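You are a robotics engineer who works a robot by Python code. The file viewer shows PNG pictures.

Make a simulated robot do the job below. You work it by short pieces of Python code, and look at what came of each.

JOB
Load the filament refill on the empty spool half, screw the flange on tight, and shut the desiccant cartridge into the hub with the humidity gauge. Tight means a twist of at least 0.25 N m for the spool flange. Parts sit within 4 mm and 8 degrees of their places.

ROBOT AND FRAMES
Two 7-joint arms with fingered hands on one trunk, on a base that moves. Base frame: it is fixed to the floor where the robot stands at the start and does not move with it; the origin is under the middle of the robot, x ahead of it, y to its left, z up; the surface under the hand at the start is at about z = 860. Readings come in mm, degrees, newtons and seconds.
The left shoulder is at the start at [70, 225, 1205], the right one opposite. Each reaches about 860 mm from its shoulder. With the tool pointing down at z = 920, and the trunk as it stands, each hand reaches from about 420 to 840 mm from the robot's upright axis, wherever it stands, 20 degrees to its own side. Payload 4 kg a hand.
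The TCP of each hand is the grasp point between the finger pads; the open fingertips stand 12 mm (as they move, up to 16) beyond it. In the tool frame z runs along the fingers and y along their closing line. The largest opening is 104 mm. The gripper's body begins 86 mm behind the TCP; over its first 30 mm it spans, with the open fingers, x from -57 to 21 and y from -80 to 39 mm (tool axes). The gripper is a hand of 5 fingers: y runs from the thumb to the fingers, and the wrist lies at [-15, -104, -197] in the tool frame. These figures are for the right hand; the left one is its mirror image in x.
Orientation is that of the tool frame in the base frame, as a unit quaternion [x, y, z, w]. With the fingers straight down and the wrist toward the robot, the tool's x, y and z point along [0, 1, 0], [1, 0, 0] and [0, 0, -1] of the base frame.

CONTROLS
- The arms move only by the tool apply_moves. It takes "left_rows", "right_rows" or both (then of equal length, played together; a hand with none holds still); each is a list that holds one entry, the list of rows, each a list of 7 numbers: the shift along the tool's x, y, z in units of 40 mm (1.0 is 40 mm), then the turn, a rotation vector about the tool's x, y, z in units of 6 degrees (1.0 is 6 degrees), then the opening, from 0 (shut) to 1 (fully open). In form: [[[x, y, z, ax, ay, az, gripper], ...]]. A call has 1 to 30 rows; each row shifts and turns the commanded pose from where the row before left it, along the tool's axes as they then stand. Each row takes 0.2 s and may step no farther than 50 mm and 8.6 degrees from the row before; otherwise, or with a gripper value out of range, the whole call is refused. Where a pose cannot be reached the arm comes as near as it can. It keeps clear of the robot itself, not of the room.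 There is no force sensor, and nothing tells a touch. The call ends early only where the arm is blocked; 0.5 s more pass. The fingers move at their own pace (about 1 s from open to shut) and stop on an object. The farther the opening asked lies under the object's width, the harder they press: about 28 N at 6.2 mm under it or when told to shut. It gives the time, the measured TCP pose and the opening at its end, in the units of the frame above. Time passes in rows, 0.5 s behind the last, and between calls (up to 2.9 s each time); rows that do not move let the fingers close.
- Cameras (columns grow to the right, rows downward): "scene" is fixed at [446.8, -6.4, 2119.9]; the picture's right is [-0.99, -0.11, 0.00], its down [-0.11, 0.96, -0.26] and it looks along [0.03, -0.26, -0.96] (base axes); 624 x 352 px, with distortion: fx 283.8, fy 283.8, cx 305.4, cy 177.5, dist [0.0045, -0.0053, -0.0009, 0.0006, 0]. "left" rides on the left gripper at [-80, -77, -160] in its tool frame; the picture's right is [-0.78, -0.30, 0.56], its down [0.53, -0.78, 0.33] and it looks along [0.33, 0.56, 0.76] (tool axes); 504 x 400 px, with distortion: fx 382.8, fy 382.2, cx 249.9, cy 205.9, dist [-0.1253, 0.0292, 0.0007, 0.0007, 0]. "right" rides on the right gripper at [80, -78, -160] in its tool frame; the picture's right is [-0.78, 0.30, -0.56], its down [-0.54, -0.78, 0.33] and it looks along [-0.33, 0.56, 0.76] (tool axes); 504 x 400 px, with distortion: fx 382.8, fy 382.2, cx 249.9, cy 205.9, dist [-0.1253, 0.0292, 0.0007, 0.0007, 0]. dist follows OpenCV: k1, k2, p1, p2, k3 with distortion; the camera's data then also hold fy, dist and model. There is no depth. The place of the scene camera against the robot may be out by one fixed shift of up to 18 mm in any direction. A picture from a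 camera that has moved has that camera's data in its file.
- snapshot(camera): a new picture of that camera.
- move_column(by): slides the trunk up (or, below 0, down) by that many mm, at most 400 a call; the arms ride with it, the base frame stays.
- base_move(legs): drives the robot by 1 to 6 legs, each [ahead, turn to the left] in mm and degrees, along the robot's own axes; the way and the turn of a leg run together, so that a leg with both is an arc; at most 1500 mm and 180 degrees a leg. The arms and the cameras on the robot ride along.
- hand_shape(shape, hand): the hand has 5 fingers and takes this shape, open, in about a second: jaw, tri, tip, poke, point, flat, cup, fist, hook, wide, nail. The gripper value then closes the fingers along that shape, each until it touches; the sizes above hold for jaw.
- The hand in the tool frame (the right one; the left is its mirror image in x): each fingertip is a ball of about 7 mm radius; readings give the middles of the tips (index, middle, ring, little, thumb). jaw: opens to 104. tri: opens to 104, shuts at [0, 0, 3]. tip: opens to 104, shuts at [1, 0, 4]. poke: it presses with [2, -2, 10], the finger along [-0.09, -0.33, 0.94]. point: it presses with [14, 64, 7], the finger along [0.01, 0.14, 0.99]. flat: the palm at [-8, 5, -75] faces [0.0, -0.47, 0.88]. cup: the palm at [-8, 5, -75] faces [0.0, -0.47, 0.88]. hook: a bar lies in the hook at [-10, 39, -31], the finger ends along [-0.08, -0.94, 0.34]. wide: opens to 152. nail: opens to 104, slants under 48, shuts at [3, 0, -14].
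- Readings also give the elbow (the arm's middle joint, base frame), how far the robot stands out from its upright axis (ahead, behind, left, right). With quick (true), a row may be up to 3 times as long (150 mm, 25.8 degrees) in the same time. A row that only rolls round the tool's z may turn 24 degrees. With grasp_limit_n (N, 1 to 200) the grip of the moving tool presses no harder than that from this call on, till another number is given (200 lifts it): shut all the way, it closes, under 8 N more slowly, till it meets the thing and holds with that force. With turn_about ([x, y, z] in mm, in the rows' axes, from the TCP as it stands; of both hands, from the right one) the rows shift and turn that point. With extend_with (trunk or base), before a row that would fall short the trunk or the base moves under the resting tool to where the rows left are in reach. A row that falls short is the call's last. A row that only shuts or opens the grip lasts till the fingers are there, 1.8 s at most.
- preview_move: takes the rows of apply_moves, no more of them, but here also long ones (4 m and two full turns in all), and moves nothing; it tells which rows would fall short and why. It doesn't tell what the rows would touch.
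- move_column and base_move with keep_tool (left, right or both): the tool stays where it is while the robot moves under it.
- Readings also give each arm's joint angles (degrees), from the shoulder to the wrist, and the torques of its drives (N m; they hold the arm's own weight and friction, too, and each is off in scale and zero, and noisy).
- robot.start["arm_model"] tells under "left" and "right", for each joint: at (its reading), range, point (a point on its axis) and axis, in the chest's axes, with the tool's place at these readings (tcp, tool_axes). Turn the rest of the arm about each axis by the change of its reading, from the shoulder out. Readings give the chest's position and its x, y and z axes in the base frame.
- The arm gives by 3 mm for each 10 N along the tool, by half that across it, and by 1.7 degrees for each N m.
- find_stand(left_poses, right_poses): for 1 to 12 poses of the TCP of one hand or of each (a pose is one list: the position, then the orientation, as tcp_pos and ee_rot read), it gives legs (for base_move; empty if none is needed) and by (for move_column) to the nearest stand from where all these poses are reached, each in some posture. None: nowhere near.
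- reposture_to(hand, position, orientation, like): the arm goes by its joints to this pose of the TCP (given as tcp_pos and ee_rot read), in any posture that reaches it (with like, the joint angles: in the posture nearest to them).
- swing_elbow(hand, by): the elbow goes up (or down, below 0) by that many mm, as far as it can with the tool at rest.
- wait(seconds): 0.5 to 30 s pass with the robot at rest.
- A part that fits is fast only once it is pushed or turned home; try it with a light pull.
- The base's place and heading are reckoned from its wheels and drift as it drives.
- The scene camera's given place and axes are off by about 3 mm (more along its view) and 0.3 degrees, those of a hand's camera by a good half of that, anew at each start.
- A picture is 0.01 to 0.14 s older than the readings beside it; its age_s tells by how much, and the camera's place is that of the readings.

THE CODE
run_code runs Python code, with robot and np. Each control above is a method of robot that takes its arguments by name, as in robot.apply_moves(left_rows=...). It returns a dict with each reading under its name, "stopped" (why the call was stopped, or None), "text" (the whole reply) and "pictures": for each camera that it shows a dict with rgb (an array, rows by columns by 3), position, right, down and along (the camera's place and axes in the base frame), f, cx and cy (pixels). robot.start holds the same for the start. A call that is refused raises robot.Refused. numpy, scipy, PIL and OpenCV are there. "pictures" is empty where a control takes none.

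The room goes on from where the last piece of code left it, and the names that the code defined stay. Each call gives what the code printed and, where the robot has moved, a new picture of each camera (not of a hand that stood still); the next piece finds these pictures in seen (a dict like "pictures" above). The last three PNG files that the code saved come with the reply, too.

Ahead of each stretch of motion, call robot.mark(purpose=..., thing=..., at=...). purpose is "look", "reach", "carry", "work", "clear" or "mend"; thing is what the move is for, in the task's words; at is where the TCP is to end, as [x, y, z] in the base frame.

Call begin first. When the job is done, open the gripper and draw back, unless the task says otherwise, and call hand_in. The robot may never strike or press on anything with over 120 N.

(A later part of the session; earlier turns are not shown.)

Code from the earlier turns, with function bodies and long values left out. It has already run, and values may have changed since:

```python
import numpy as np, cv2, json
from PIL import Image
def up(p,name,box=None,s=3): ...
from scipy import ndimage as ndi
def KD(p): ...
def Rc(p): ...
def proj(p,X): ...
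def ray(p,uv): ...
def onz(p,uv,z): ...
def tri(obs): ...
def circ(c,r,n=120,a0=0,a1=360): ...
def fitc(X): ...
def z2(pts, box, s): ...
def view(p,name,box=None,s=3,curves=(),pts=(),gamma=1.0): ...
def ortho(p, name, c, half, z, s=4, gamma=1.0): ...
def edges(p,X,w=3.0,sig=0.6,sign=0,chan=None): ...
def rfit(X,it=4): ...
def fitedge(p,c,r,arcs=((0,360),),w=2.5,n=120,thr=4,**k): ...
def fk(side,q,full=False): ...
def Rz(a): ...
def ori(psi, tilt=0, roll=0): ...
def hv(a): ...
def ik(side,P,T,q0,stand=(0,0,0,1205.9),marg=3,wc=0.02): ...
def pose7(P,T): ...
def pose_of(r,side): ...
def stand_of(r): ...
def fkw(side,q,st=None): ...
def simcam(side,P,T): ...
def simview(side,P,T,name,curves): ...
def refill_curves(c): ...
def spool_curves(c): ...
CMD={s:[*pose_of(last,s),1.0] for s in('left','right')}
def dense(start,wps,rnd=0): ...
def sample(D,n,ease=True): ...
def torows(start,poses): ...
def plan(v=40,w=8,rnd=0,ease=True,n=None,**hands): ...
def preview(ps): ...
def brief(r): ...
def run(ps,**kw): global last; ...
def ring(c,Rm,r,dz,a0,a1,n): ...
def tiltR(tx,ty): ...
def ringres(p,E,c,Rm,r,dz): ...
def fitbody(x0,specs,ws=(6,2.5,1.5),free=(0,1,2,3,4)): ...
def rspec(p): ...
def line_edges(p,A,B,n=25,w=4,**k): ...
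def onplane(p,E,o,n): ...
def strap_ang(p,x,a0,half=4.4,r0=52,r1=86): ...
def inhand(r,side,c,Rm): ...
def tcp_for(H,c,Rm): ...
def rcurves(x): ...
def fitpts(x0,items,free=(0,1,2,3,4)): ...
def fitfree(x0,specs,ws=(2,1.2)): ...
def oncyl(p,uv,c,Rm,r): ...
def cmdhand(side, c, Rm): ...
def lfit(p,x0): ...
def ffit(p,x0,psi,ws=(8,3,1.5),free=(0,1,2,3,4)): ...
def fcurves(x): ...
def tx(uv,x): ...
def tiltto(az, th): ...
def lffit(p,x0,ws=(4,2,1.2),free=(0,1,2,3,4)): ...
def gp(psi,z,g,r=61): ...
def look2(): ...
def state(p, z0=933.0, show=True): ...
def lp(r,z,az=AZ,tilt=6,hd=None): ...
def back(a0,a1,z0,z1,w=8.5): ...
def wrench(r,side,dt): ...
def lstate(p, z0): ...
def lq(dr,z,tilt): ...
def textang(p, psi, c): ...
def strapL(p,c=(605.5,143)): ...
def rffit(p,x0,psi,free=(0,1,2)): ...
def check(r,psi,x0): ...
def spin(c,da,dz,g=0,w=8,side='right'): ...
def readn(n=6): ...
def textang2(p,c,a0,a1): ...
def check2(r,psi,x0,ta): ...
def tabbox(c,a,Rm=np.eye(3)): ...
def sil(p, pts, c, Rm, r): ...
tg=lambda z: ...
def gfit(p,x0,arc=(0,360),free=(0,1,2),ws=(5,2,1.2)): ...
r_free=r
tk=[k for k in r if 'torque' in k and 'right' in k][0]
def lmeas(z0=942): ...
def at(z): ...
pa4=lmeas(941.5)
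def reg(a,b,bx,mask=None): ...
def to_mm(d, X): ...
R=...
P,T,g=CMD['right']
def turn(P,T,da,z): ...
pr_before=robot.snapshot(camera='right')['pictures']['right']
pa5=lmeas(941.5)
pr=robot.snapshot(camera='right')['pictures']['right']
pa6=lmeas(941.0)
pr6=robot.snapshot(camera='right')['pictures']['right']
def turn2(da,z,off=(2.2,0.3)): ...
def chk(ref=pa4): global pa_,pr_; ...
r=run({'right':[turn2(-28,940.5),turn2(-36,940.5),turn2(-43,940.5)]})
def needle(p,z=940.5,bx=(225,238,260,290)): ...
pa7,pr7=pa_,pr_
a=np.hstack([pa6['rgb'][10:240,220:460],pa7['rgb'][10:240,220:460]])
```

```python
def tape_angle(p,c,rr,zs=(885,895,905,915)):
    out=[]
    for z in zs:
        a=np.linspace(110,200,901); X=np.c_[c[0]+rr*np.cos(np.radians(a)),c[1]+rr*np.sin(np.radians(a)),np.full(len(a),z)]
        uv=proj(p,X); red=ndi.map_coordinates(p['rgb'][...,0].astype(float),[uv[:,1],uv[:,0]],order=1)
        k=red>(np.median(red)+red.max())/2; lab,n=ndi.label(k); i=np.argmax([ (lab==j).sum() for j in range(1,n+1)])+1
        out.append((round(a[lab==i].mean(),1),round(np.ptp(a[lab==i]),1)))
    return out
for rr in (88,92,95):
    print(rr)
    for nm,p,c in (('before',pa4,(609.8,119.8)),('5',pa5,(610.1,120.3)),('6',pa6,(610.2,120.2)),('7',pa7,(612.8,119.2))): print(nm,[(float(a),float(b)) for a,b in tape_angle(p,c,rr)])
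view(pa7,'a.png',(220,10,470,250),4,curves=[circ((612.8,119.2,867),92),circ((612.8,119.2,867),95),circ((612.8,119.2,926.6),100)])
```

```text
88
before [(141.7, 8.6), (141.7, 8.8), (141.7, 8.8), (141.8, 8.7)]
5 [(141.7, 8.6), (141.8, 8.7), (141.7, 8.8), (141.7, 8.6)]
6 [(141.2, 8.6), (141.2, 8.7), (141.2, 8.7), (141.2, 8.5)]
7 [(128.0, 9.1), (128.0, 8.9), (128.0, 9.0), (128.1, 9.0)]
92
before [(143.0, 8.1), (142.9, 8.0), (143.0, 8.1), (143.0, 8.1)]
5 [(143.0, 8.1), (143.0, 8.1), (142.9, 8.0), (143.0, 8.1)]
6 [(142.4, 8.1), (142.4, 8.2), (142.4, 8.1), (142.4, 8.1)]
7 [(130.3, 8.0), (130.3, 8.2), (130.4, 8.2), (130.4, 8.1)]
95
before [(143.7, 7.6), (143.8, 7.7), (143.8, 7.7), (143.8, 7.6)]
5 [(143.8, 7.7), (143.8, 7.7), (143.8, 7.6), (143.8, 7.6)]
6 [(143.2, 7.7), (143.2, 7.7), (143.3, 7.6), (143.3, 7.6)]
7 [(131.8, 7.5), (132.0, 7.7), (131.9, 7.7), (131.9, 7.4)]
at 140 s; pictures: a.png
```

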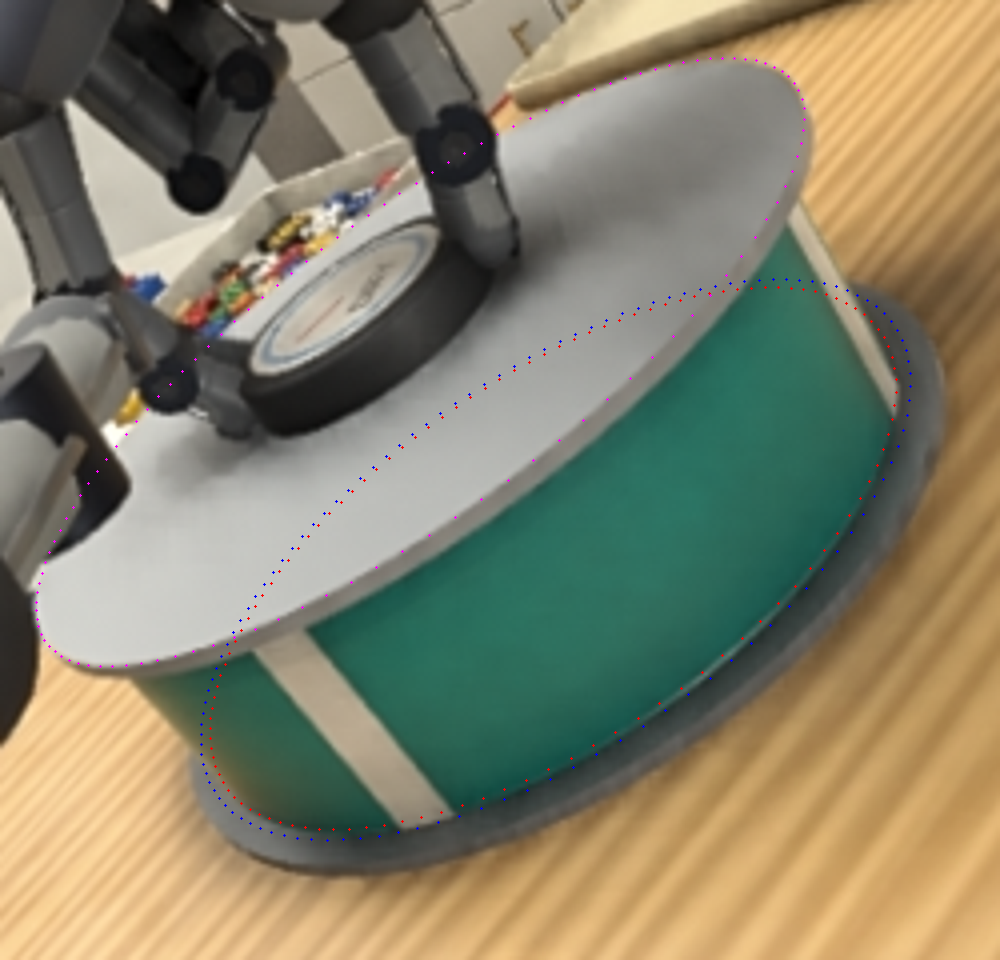

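```python
robot.mark(purpose="work",thing="humidity gauge",at=[615,123,939])
r=run({'right':[turn2(-38.5,938),turn2(-38.5,934.5),turn2(-38.5,934),turn2(-38.5,934),turn2(-38.5,939),turn2(-38.5,942),turn2(-38.5,943)]})
pa8=lmeas(941.0)
R2={'bg':((130,30,185,85),None),'rimR':((395,20,432,70),(620,20,927)),'rimN':((330,110,380,150),(520,100,927)),'dial':((296,72,326,96),(610,121,941)),'thumb':((325,28,346,52),(610,85,955))}
for k,(bx,X) in R2.items():
    d=reg(pa7,pa8,bx); print('  ',k,np.round(d,2), to_mm(d,X) if X else '')
view(pa8,'b.png',(255,25,365,135),8,gamma=0.6)
```

```text
t 141.4 stopped None
left [454.1 251.2 931.1] err [-0.9 -0.8 -0.9] rot err [-0.19  0.12  0.27] w 96.1 
  q [54.0, 59.4, -84.9, 134.3, 6.6, -34.0, 60.6] tq [11.22, 3.16, 6.13, 2.17, -0.03, 0.67, 0.07] 
  tips [[-11.7, 96.1, -25.2], [9.8, 106.1, -19.6], [32.7, 98.5, -24.0], [54.9, 75.2, -36.3], [-40.2, 55.7, -46.8]]
right [615.8 122.9 940.4] err [-1.4 -0.9 -2.6] rot err [-0.36 -0.01 -0.11] w 45.6 
  q [101.6, 45.8, -117.5, 114.5, 58.7, -42.2, 53.0] tq [13.4, -2.09, 7.46, 1.49, 0.28, 0.88, 0.16] 
  tips [[7.6, 30.9, 4.4], [-9.0, 30.8, 3.8], [-25.2, -3.7, -66.3], [-36.8, -4.7, -70.9], [3.4, -33.4, 3.5]]
flange [612.9 119.8 927.4   0.    0. ] [(56, 0.0, 0.32), (20, -0.26, 0.62)]
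dial [613.1 119.7 940.5   0.    0. ] [(56, -0.04, 0.07), (20, -0.1, 0.38), (28, -0.04, 0.2)]
dial [612.9 119.7 940.6   0.    0. ] [(56, -0.04, 0.08), (20, -0.14, 0.43), (28, -0.04, 0.2)]
dial [610.4 120.5 941.6   0.    0. ] [(56, -0.05, 0.09), (20, -0.81, 0.84), (28, -0.19, 0.59)]
lower edge [612.9 119.8 927.2   0.    0. ] [(42, -0.02, 0.17)]
   bg [-0.3  -0.45] 
   rimR [ 0.48 -0.61] [-0.64  0.24]
   rimN [ 0.19 -0.26] [-0.19  0.09]
   dial [-0.16 -0.27] [-0.03  0.28]
   thumb [ 0.06 -1.33] [-0.68  0.92]
at 141 s; pictures: scene, right, b.png
```

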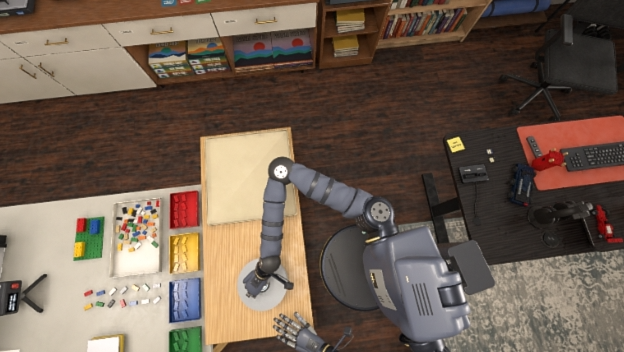

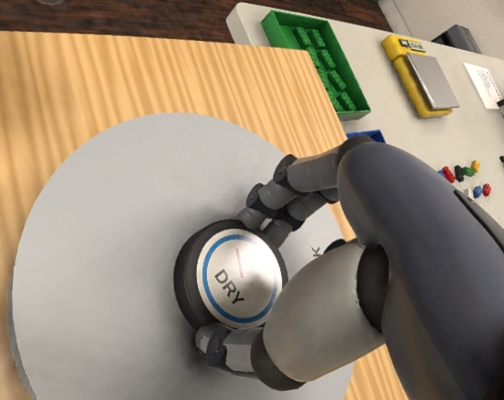

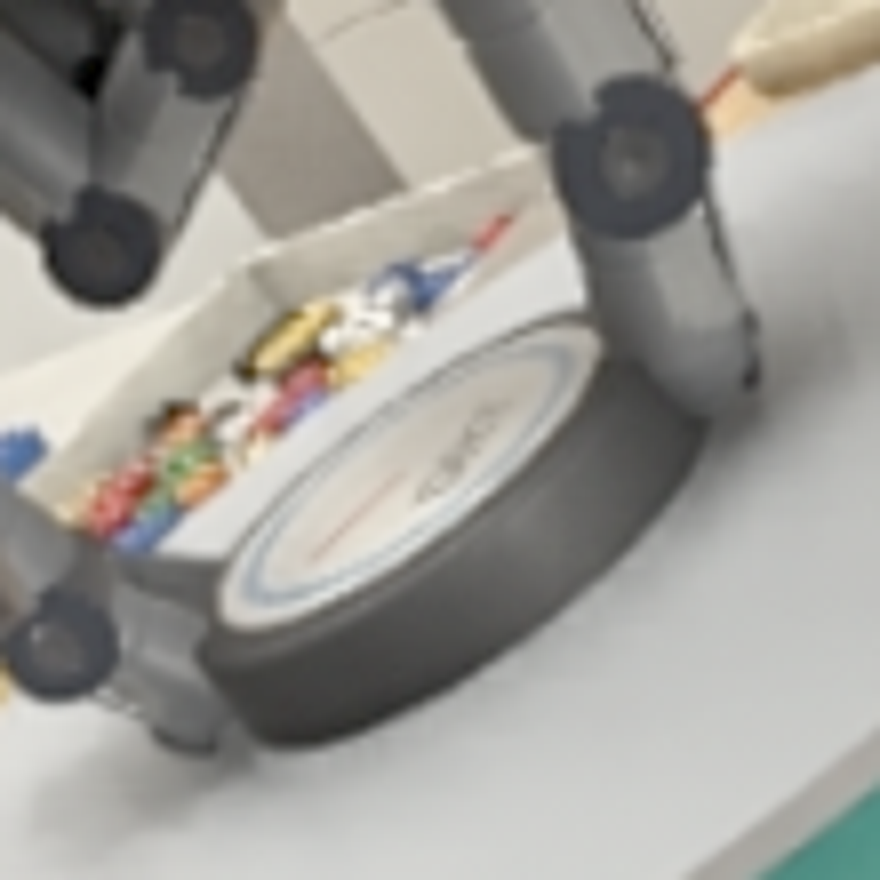

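```python
Pn,Tn,_=CMD['right']; PL,TL,gl=CMD['left']
tips=np.array(r['left_fingertips'])@TL.T+PL; print(np.round(tips),np.round(np.linalg.norm(tips[:,:2]-[613,120],axis=1)))
robot.mark(purpose="clear",thing="humidity gauge",at=[545,20,1060])
r=run({'right':[(Pn,Tn,0.74)]})
ps=plan(v=40,w=8,rnd=20,right=[(Pn+[0,0,50],Tn,0.8),(np.array([545,20,1060.]),ori(45,0,0),1.0)],left=[(PL+[-55,35,45],TL,gl)])
preview(ps)
print(r['right_width'],len(ps['right']))
```

```text
[[518. 214. 999.]
 [537. 229. 999.]
 [537. 254. 999.]
 [521. 284. 999.]
 [465. 205. 999.]] [133. 133. 154. 188. 170.]
t 143.6 stopped None
left [453.7 251.  931.4] err [-1.3 -1.  -0.6] rot err [-0.21  0.21  0.1 ] w 96.1 
  q [54.0, 59.4, -84.9, 134.3, 6.6, -34.0, 60.6] tq [10.87, 3.08, 6.13, 1.86, -0.04, 0.68, 0.04] 
  tips [[-11.7, 96.1, -25.2], [9.8, 106.1, -19.6], [32.7, 98.5, -24.0], [54.9, 75.2, -36.3], [-40.2, 55.7, -46.8]]
right [614.  124.5 940.2] err [-3.2  0.7 -2.8] rot err [-0.14 -0.08  0.15] w 80.1 
  q [101.8, 45.8, -117.3, 114.6, 59.1, -42.2, 52.8] tq [13.89, -0.37, 7.03, 0.41, -0.3, 0.42, -0.04] 
  tips [[8.0, 44.2, 3.8], [-8.9, 45.9, 4.9], [-24.8, -7.0, -56.2], [-36.1, -8.5, -61.7], [-0.6, -45.9, 2.9]]
7 rows: every row is in reach
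left fingertips at the last pose, as now bent (base frame): [[463.0, 250.0, 1044.0], [481.0, 265.0, 1043.0], [481.0, 290.0, 1044.0], [465.0, 320.0, 1044.0], [409.0, 241.0, 1045.0]]
right fingertips at the last pose, as now bent (base frame): [[569.0, 58.0, 1054.0], [581.0, 47.0, 1054.0], [555.0, -2.0, 1114.0], [562.0, -10.0, 1120.0], [510.0, -12.0, 1055.0]]
80.1 7
at 144 s; pictures: scene, right
```

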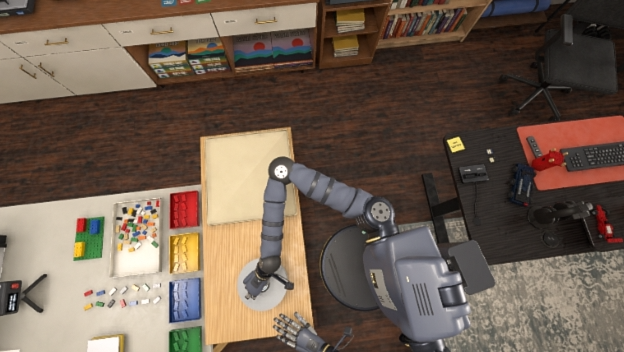

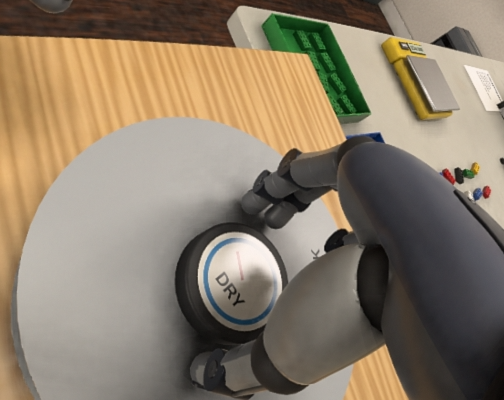

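```python
pa9=lmeas(941.0)
for k,(bx,X) in R2.items():
    if k!='thumb':
        d=reg(pa8,pa9,bx); print('  ',k,np.round(d,2), to_mm(d,X) if X else '')
r=run(ps)
pp=look2()
view(pp['left'],'a.png',None,2)
view(pp['right'],'b.png',None,2)
sc=robot.snapshot(camera='scene')['pictures']['scene']
view(sc,'c.png',(170,110,350,352),4)
```

```text
flange [612.9 119.8 927.3   0.    0. ] [(56, -0.01, 0.35), (20, -0.25, 0.54)]
dial [614.  119.4 940.1   0.    0. ] [(56, -0.05, 0.12), (20, -0.06, 0.24), (28, -0.01, 0.16)]
dial [614.1 119.4 940.1   0.    0. ] [(56, -0.05, 0.13), (20, -0.07, 0.24), (28, -0.01, 0.15)]
dial [603.  123.1 944.7   0.    0. ] [(56, -0.01, 0.22), (20, -0.12, 0.68), (28, -0.05, 0.7)]
lower edge [612.9 119.8 927.1   0.    0. ] [(44, -0.03, 0.2)]
   bg [0.07 0.31] 
   rimR [-0.46  0.47] [ 0.57 -0.13]
   rimN [-0.01  0.23] [ 0.08 -0.15]
   dial [-0.24  0.61] [ 0.48 -0.31]
t 145.6 stopped None
left [401.  288.9 975.6] err [ 1.   1.9 -1.4] rot err [-0.24  0.09 -0.26] w 96.1 
  q [59.0, 76.4, -84.7, 143.8, 16.1, -26.7, 56.2] tq [8.27, 4.16, 5.49, 0.66, 0.04, 0.65, -0.01] 
  tips [[-11.7, 96.1, -25.2], [9.8, 106.1, -19.6], [32.7, 98.5, -24.0], [54.9, 75.2, -36.3], [-40.2, 55.7, -46.8]]
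right [ 542.6   20.8 1058.1] err [-2.4  0.8 -1.9] rot err [-0.26 -0.02  0.08] w 98.5 
  q [122.7, 66.6, -113.2, 139.8, 72.8, -63.0, 58.2] tq [8.27, -4.59, 5.97, -1.49, -0.45, 0.36, -0.05] 
  tips [[9.5, 57.0, 2.7], [-7.8, 59.2, 4.2], [-24.8, -7.0, -56.2], [-36.1, -8.5, -61.7], [0.4, -60.7, 0.9]]
at 146 s; pictures: scene, right, left, a.png, b.png, c.png
```

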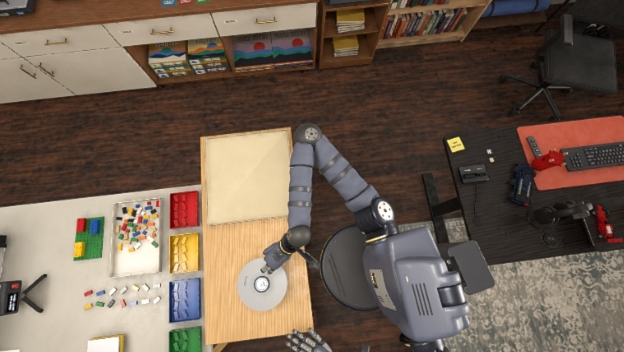

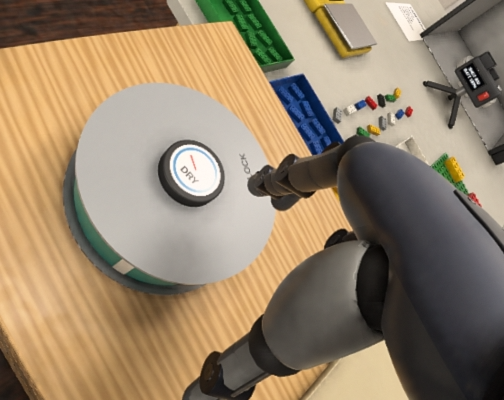

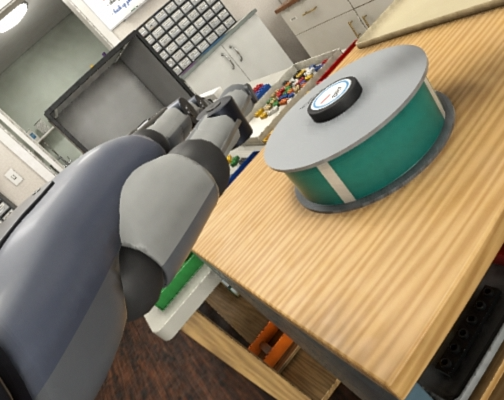

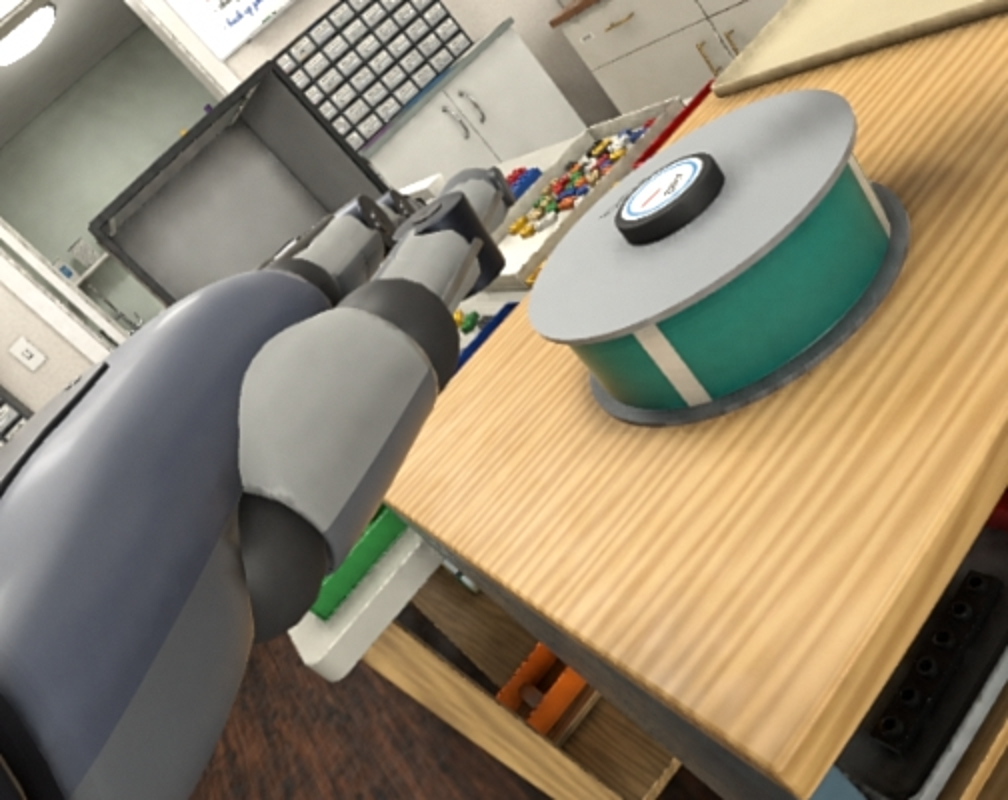

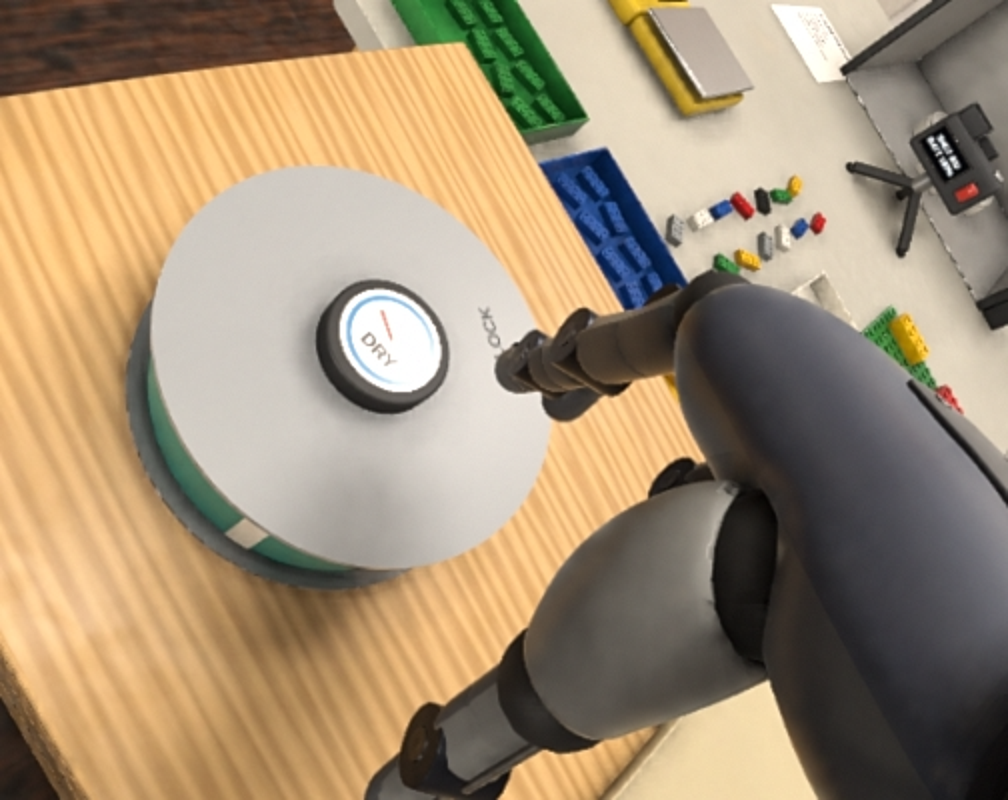

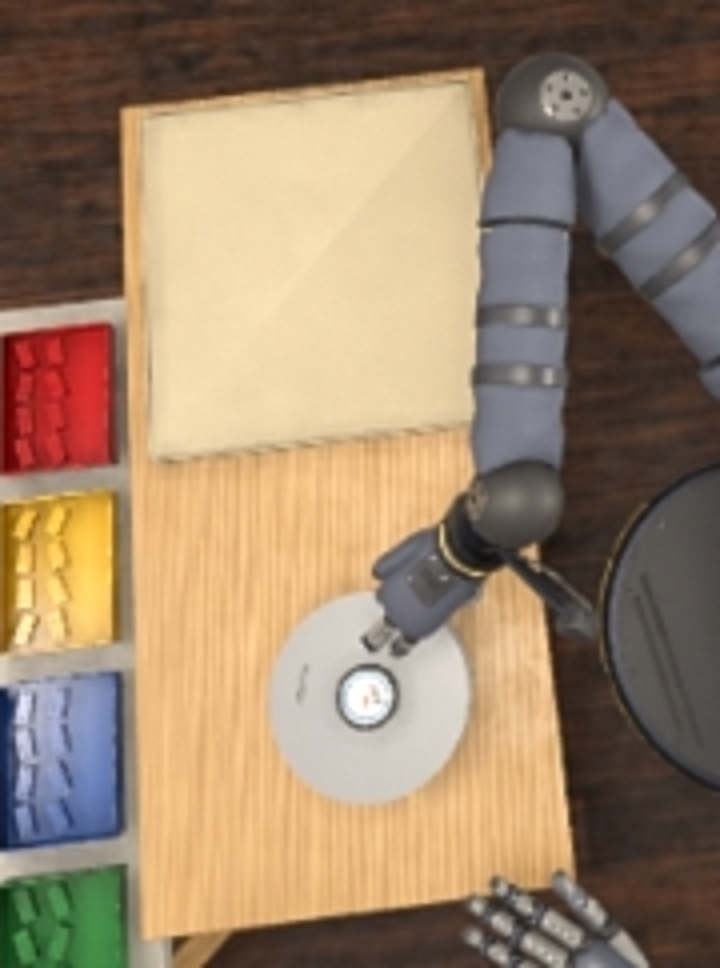

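```python
pr=pp['right']; pl=pp['left']
kw=dict(thr=6,chan=(.33,.33,.33))
for nm,p,c0,arc in (('right',pr,(613.5,122.5),(40,300)),('left',pl,(613,120),(110,300))):
    xf,rs,_=fitbody([*c0,927,0,0],[(p,100,0,*arc,dict(thr=3))],ws=(3,2,1.2),free=(0,1,2))
    xg,rg,_=fitbody([xf[0],xf[1],xf[2]+13.5,0,0],[(p,25,0,0,360,kw)],ws=(2,1.2,1.0))
    print(nm,'flange',np.round(xf,1).tolist(),rs,'gauge',np.round(xg,1).tolist(),rg)
view(pl,'a.png',(255,35,465,225),5,gamma=0.8)
```

```text
right flange [614.3, 121.6, 926.7, 0.0, 0.0] [(104, -0.03, 0.27)] gauge [613.3, 121.0, 942.0, -0.1, -0.5] [(144, -0.0, 0.09)]
left flange [613.3, 119.1, 926.2, 0.0, 0.0] [(76, -0.04, 0.26)] gauge [610.8, 120.4, 940.6, 0.2, -0.1] [(144, 0.01, 0.16)]
at 146 s; pictures: a.png
```

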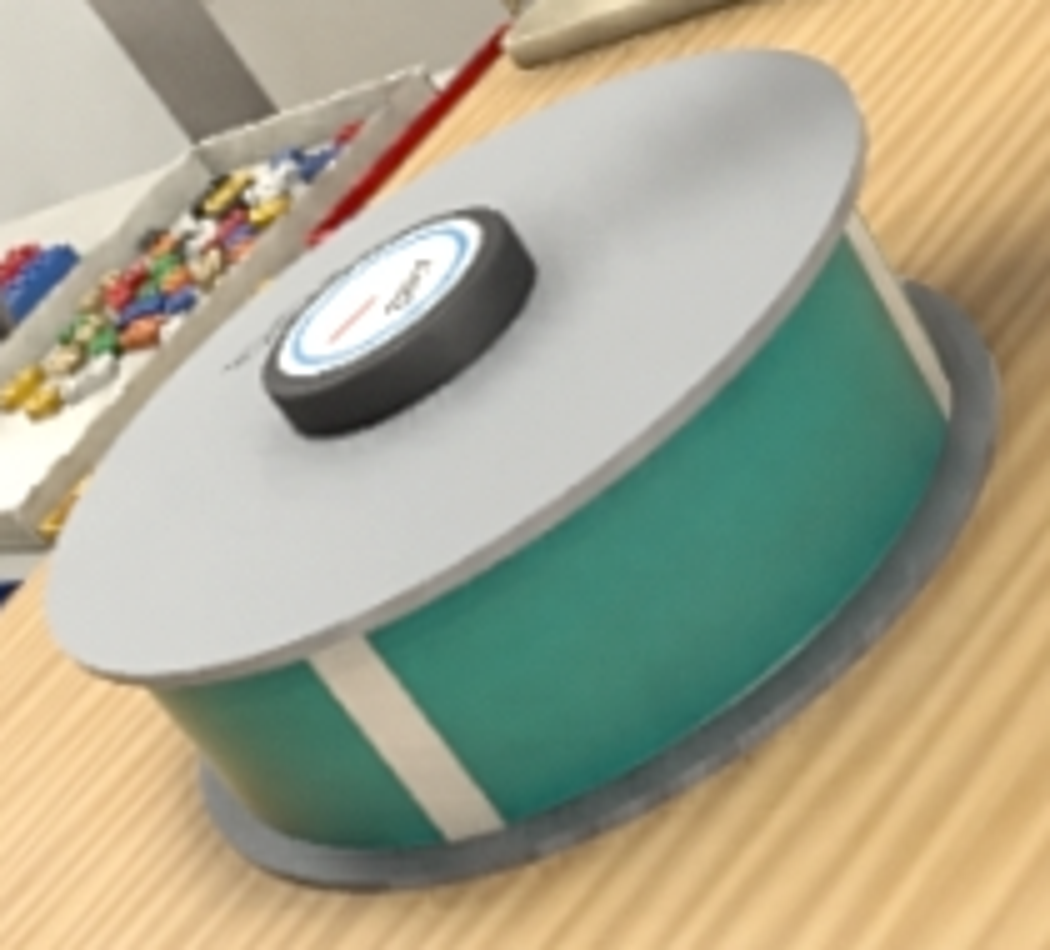

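Request:
hand_in()

```text
Handed in.
```

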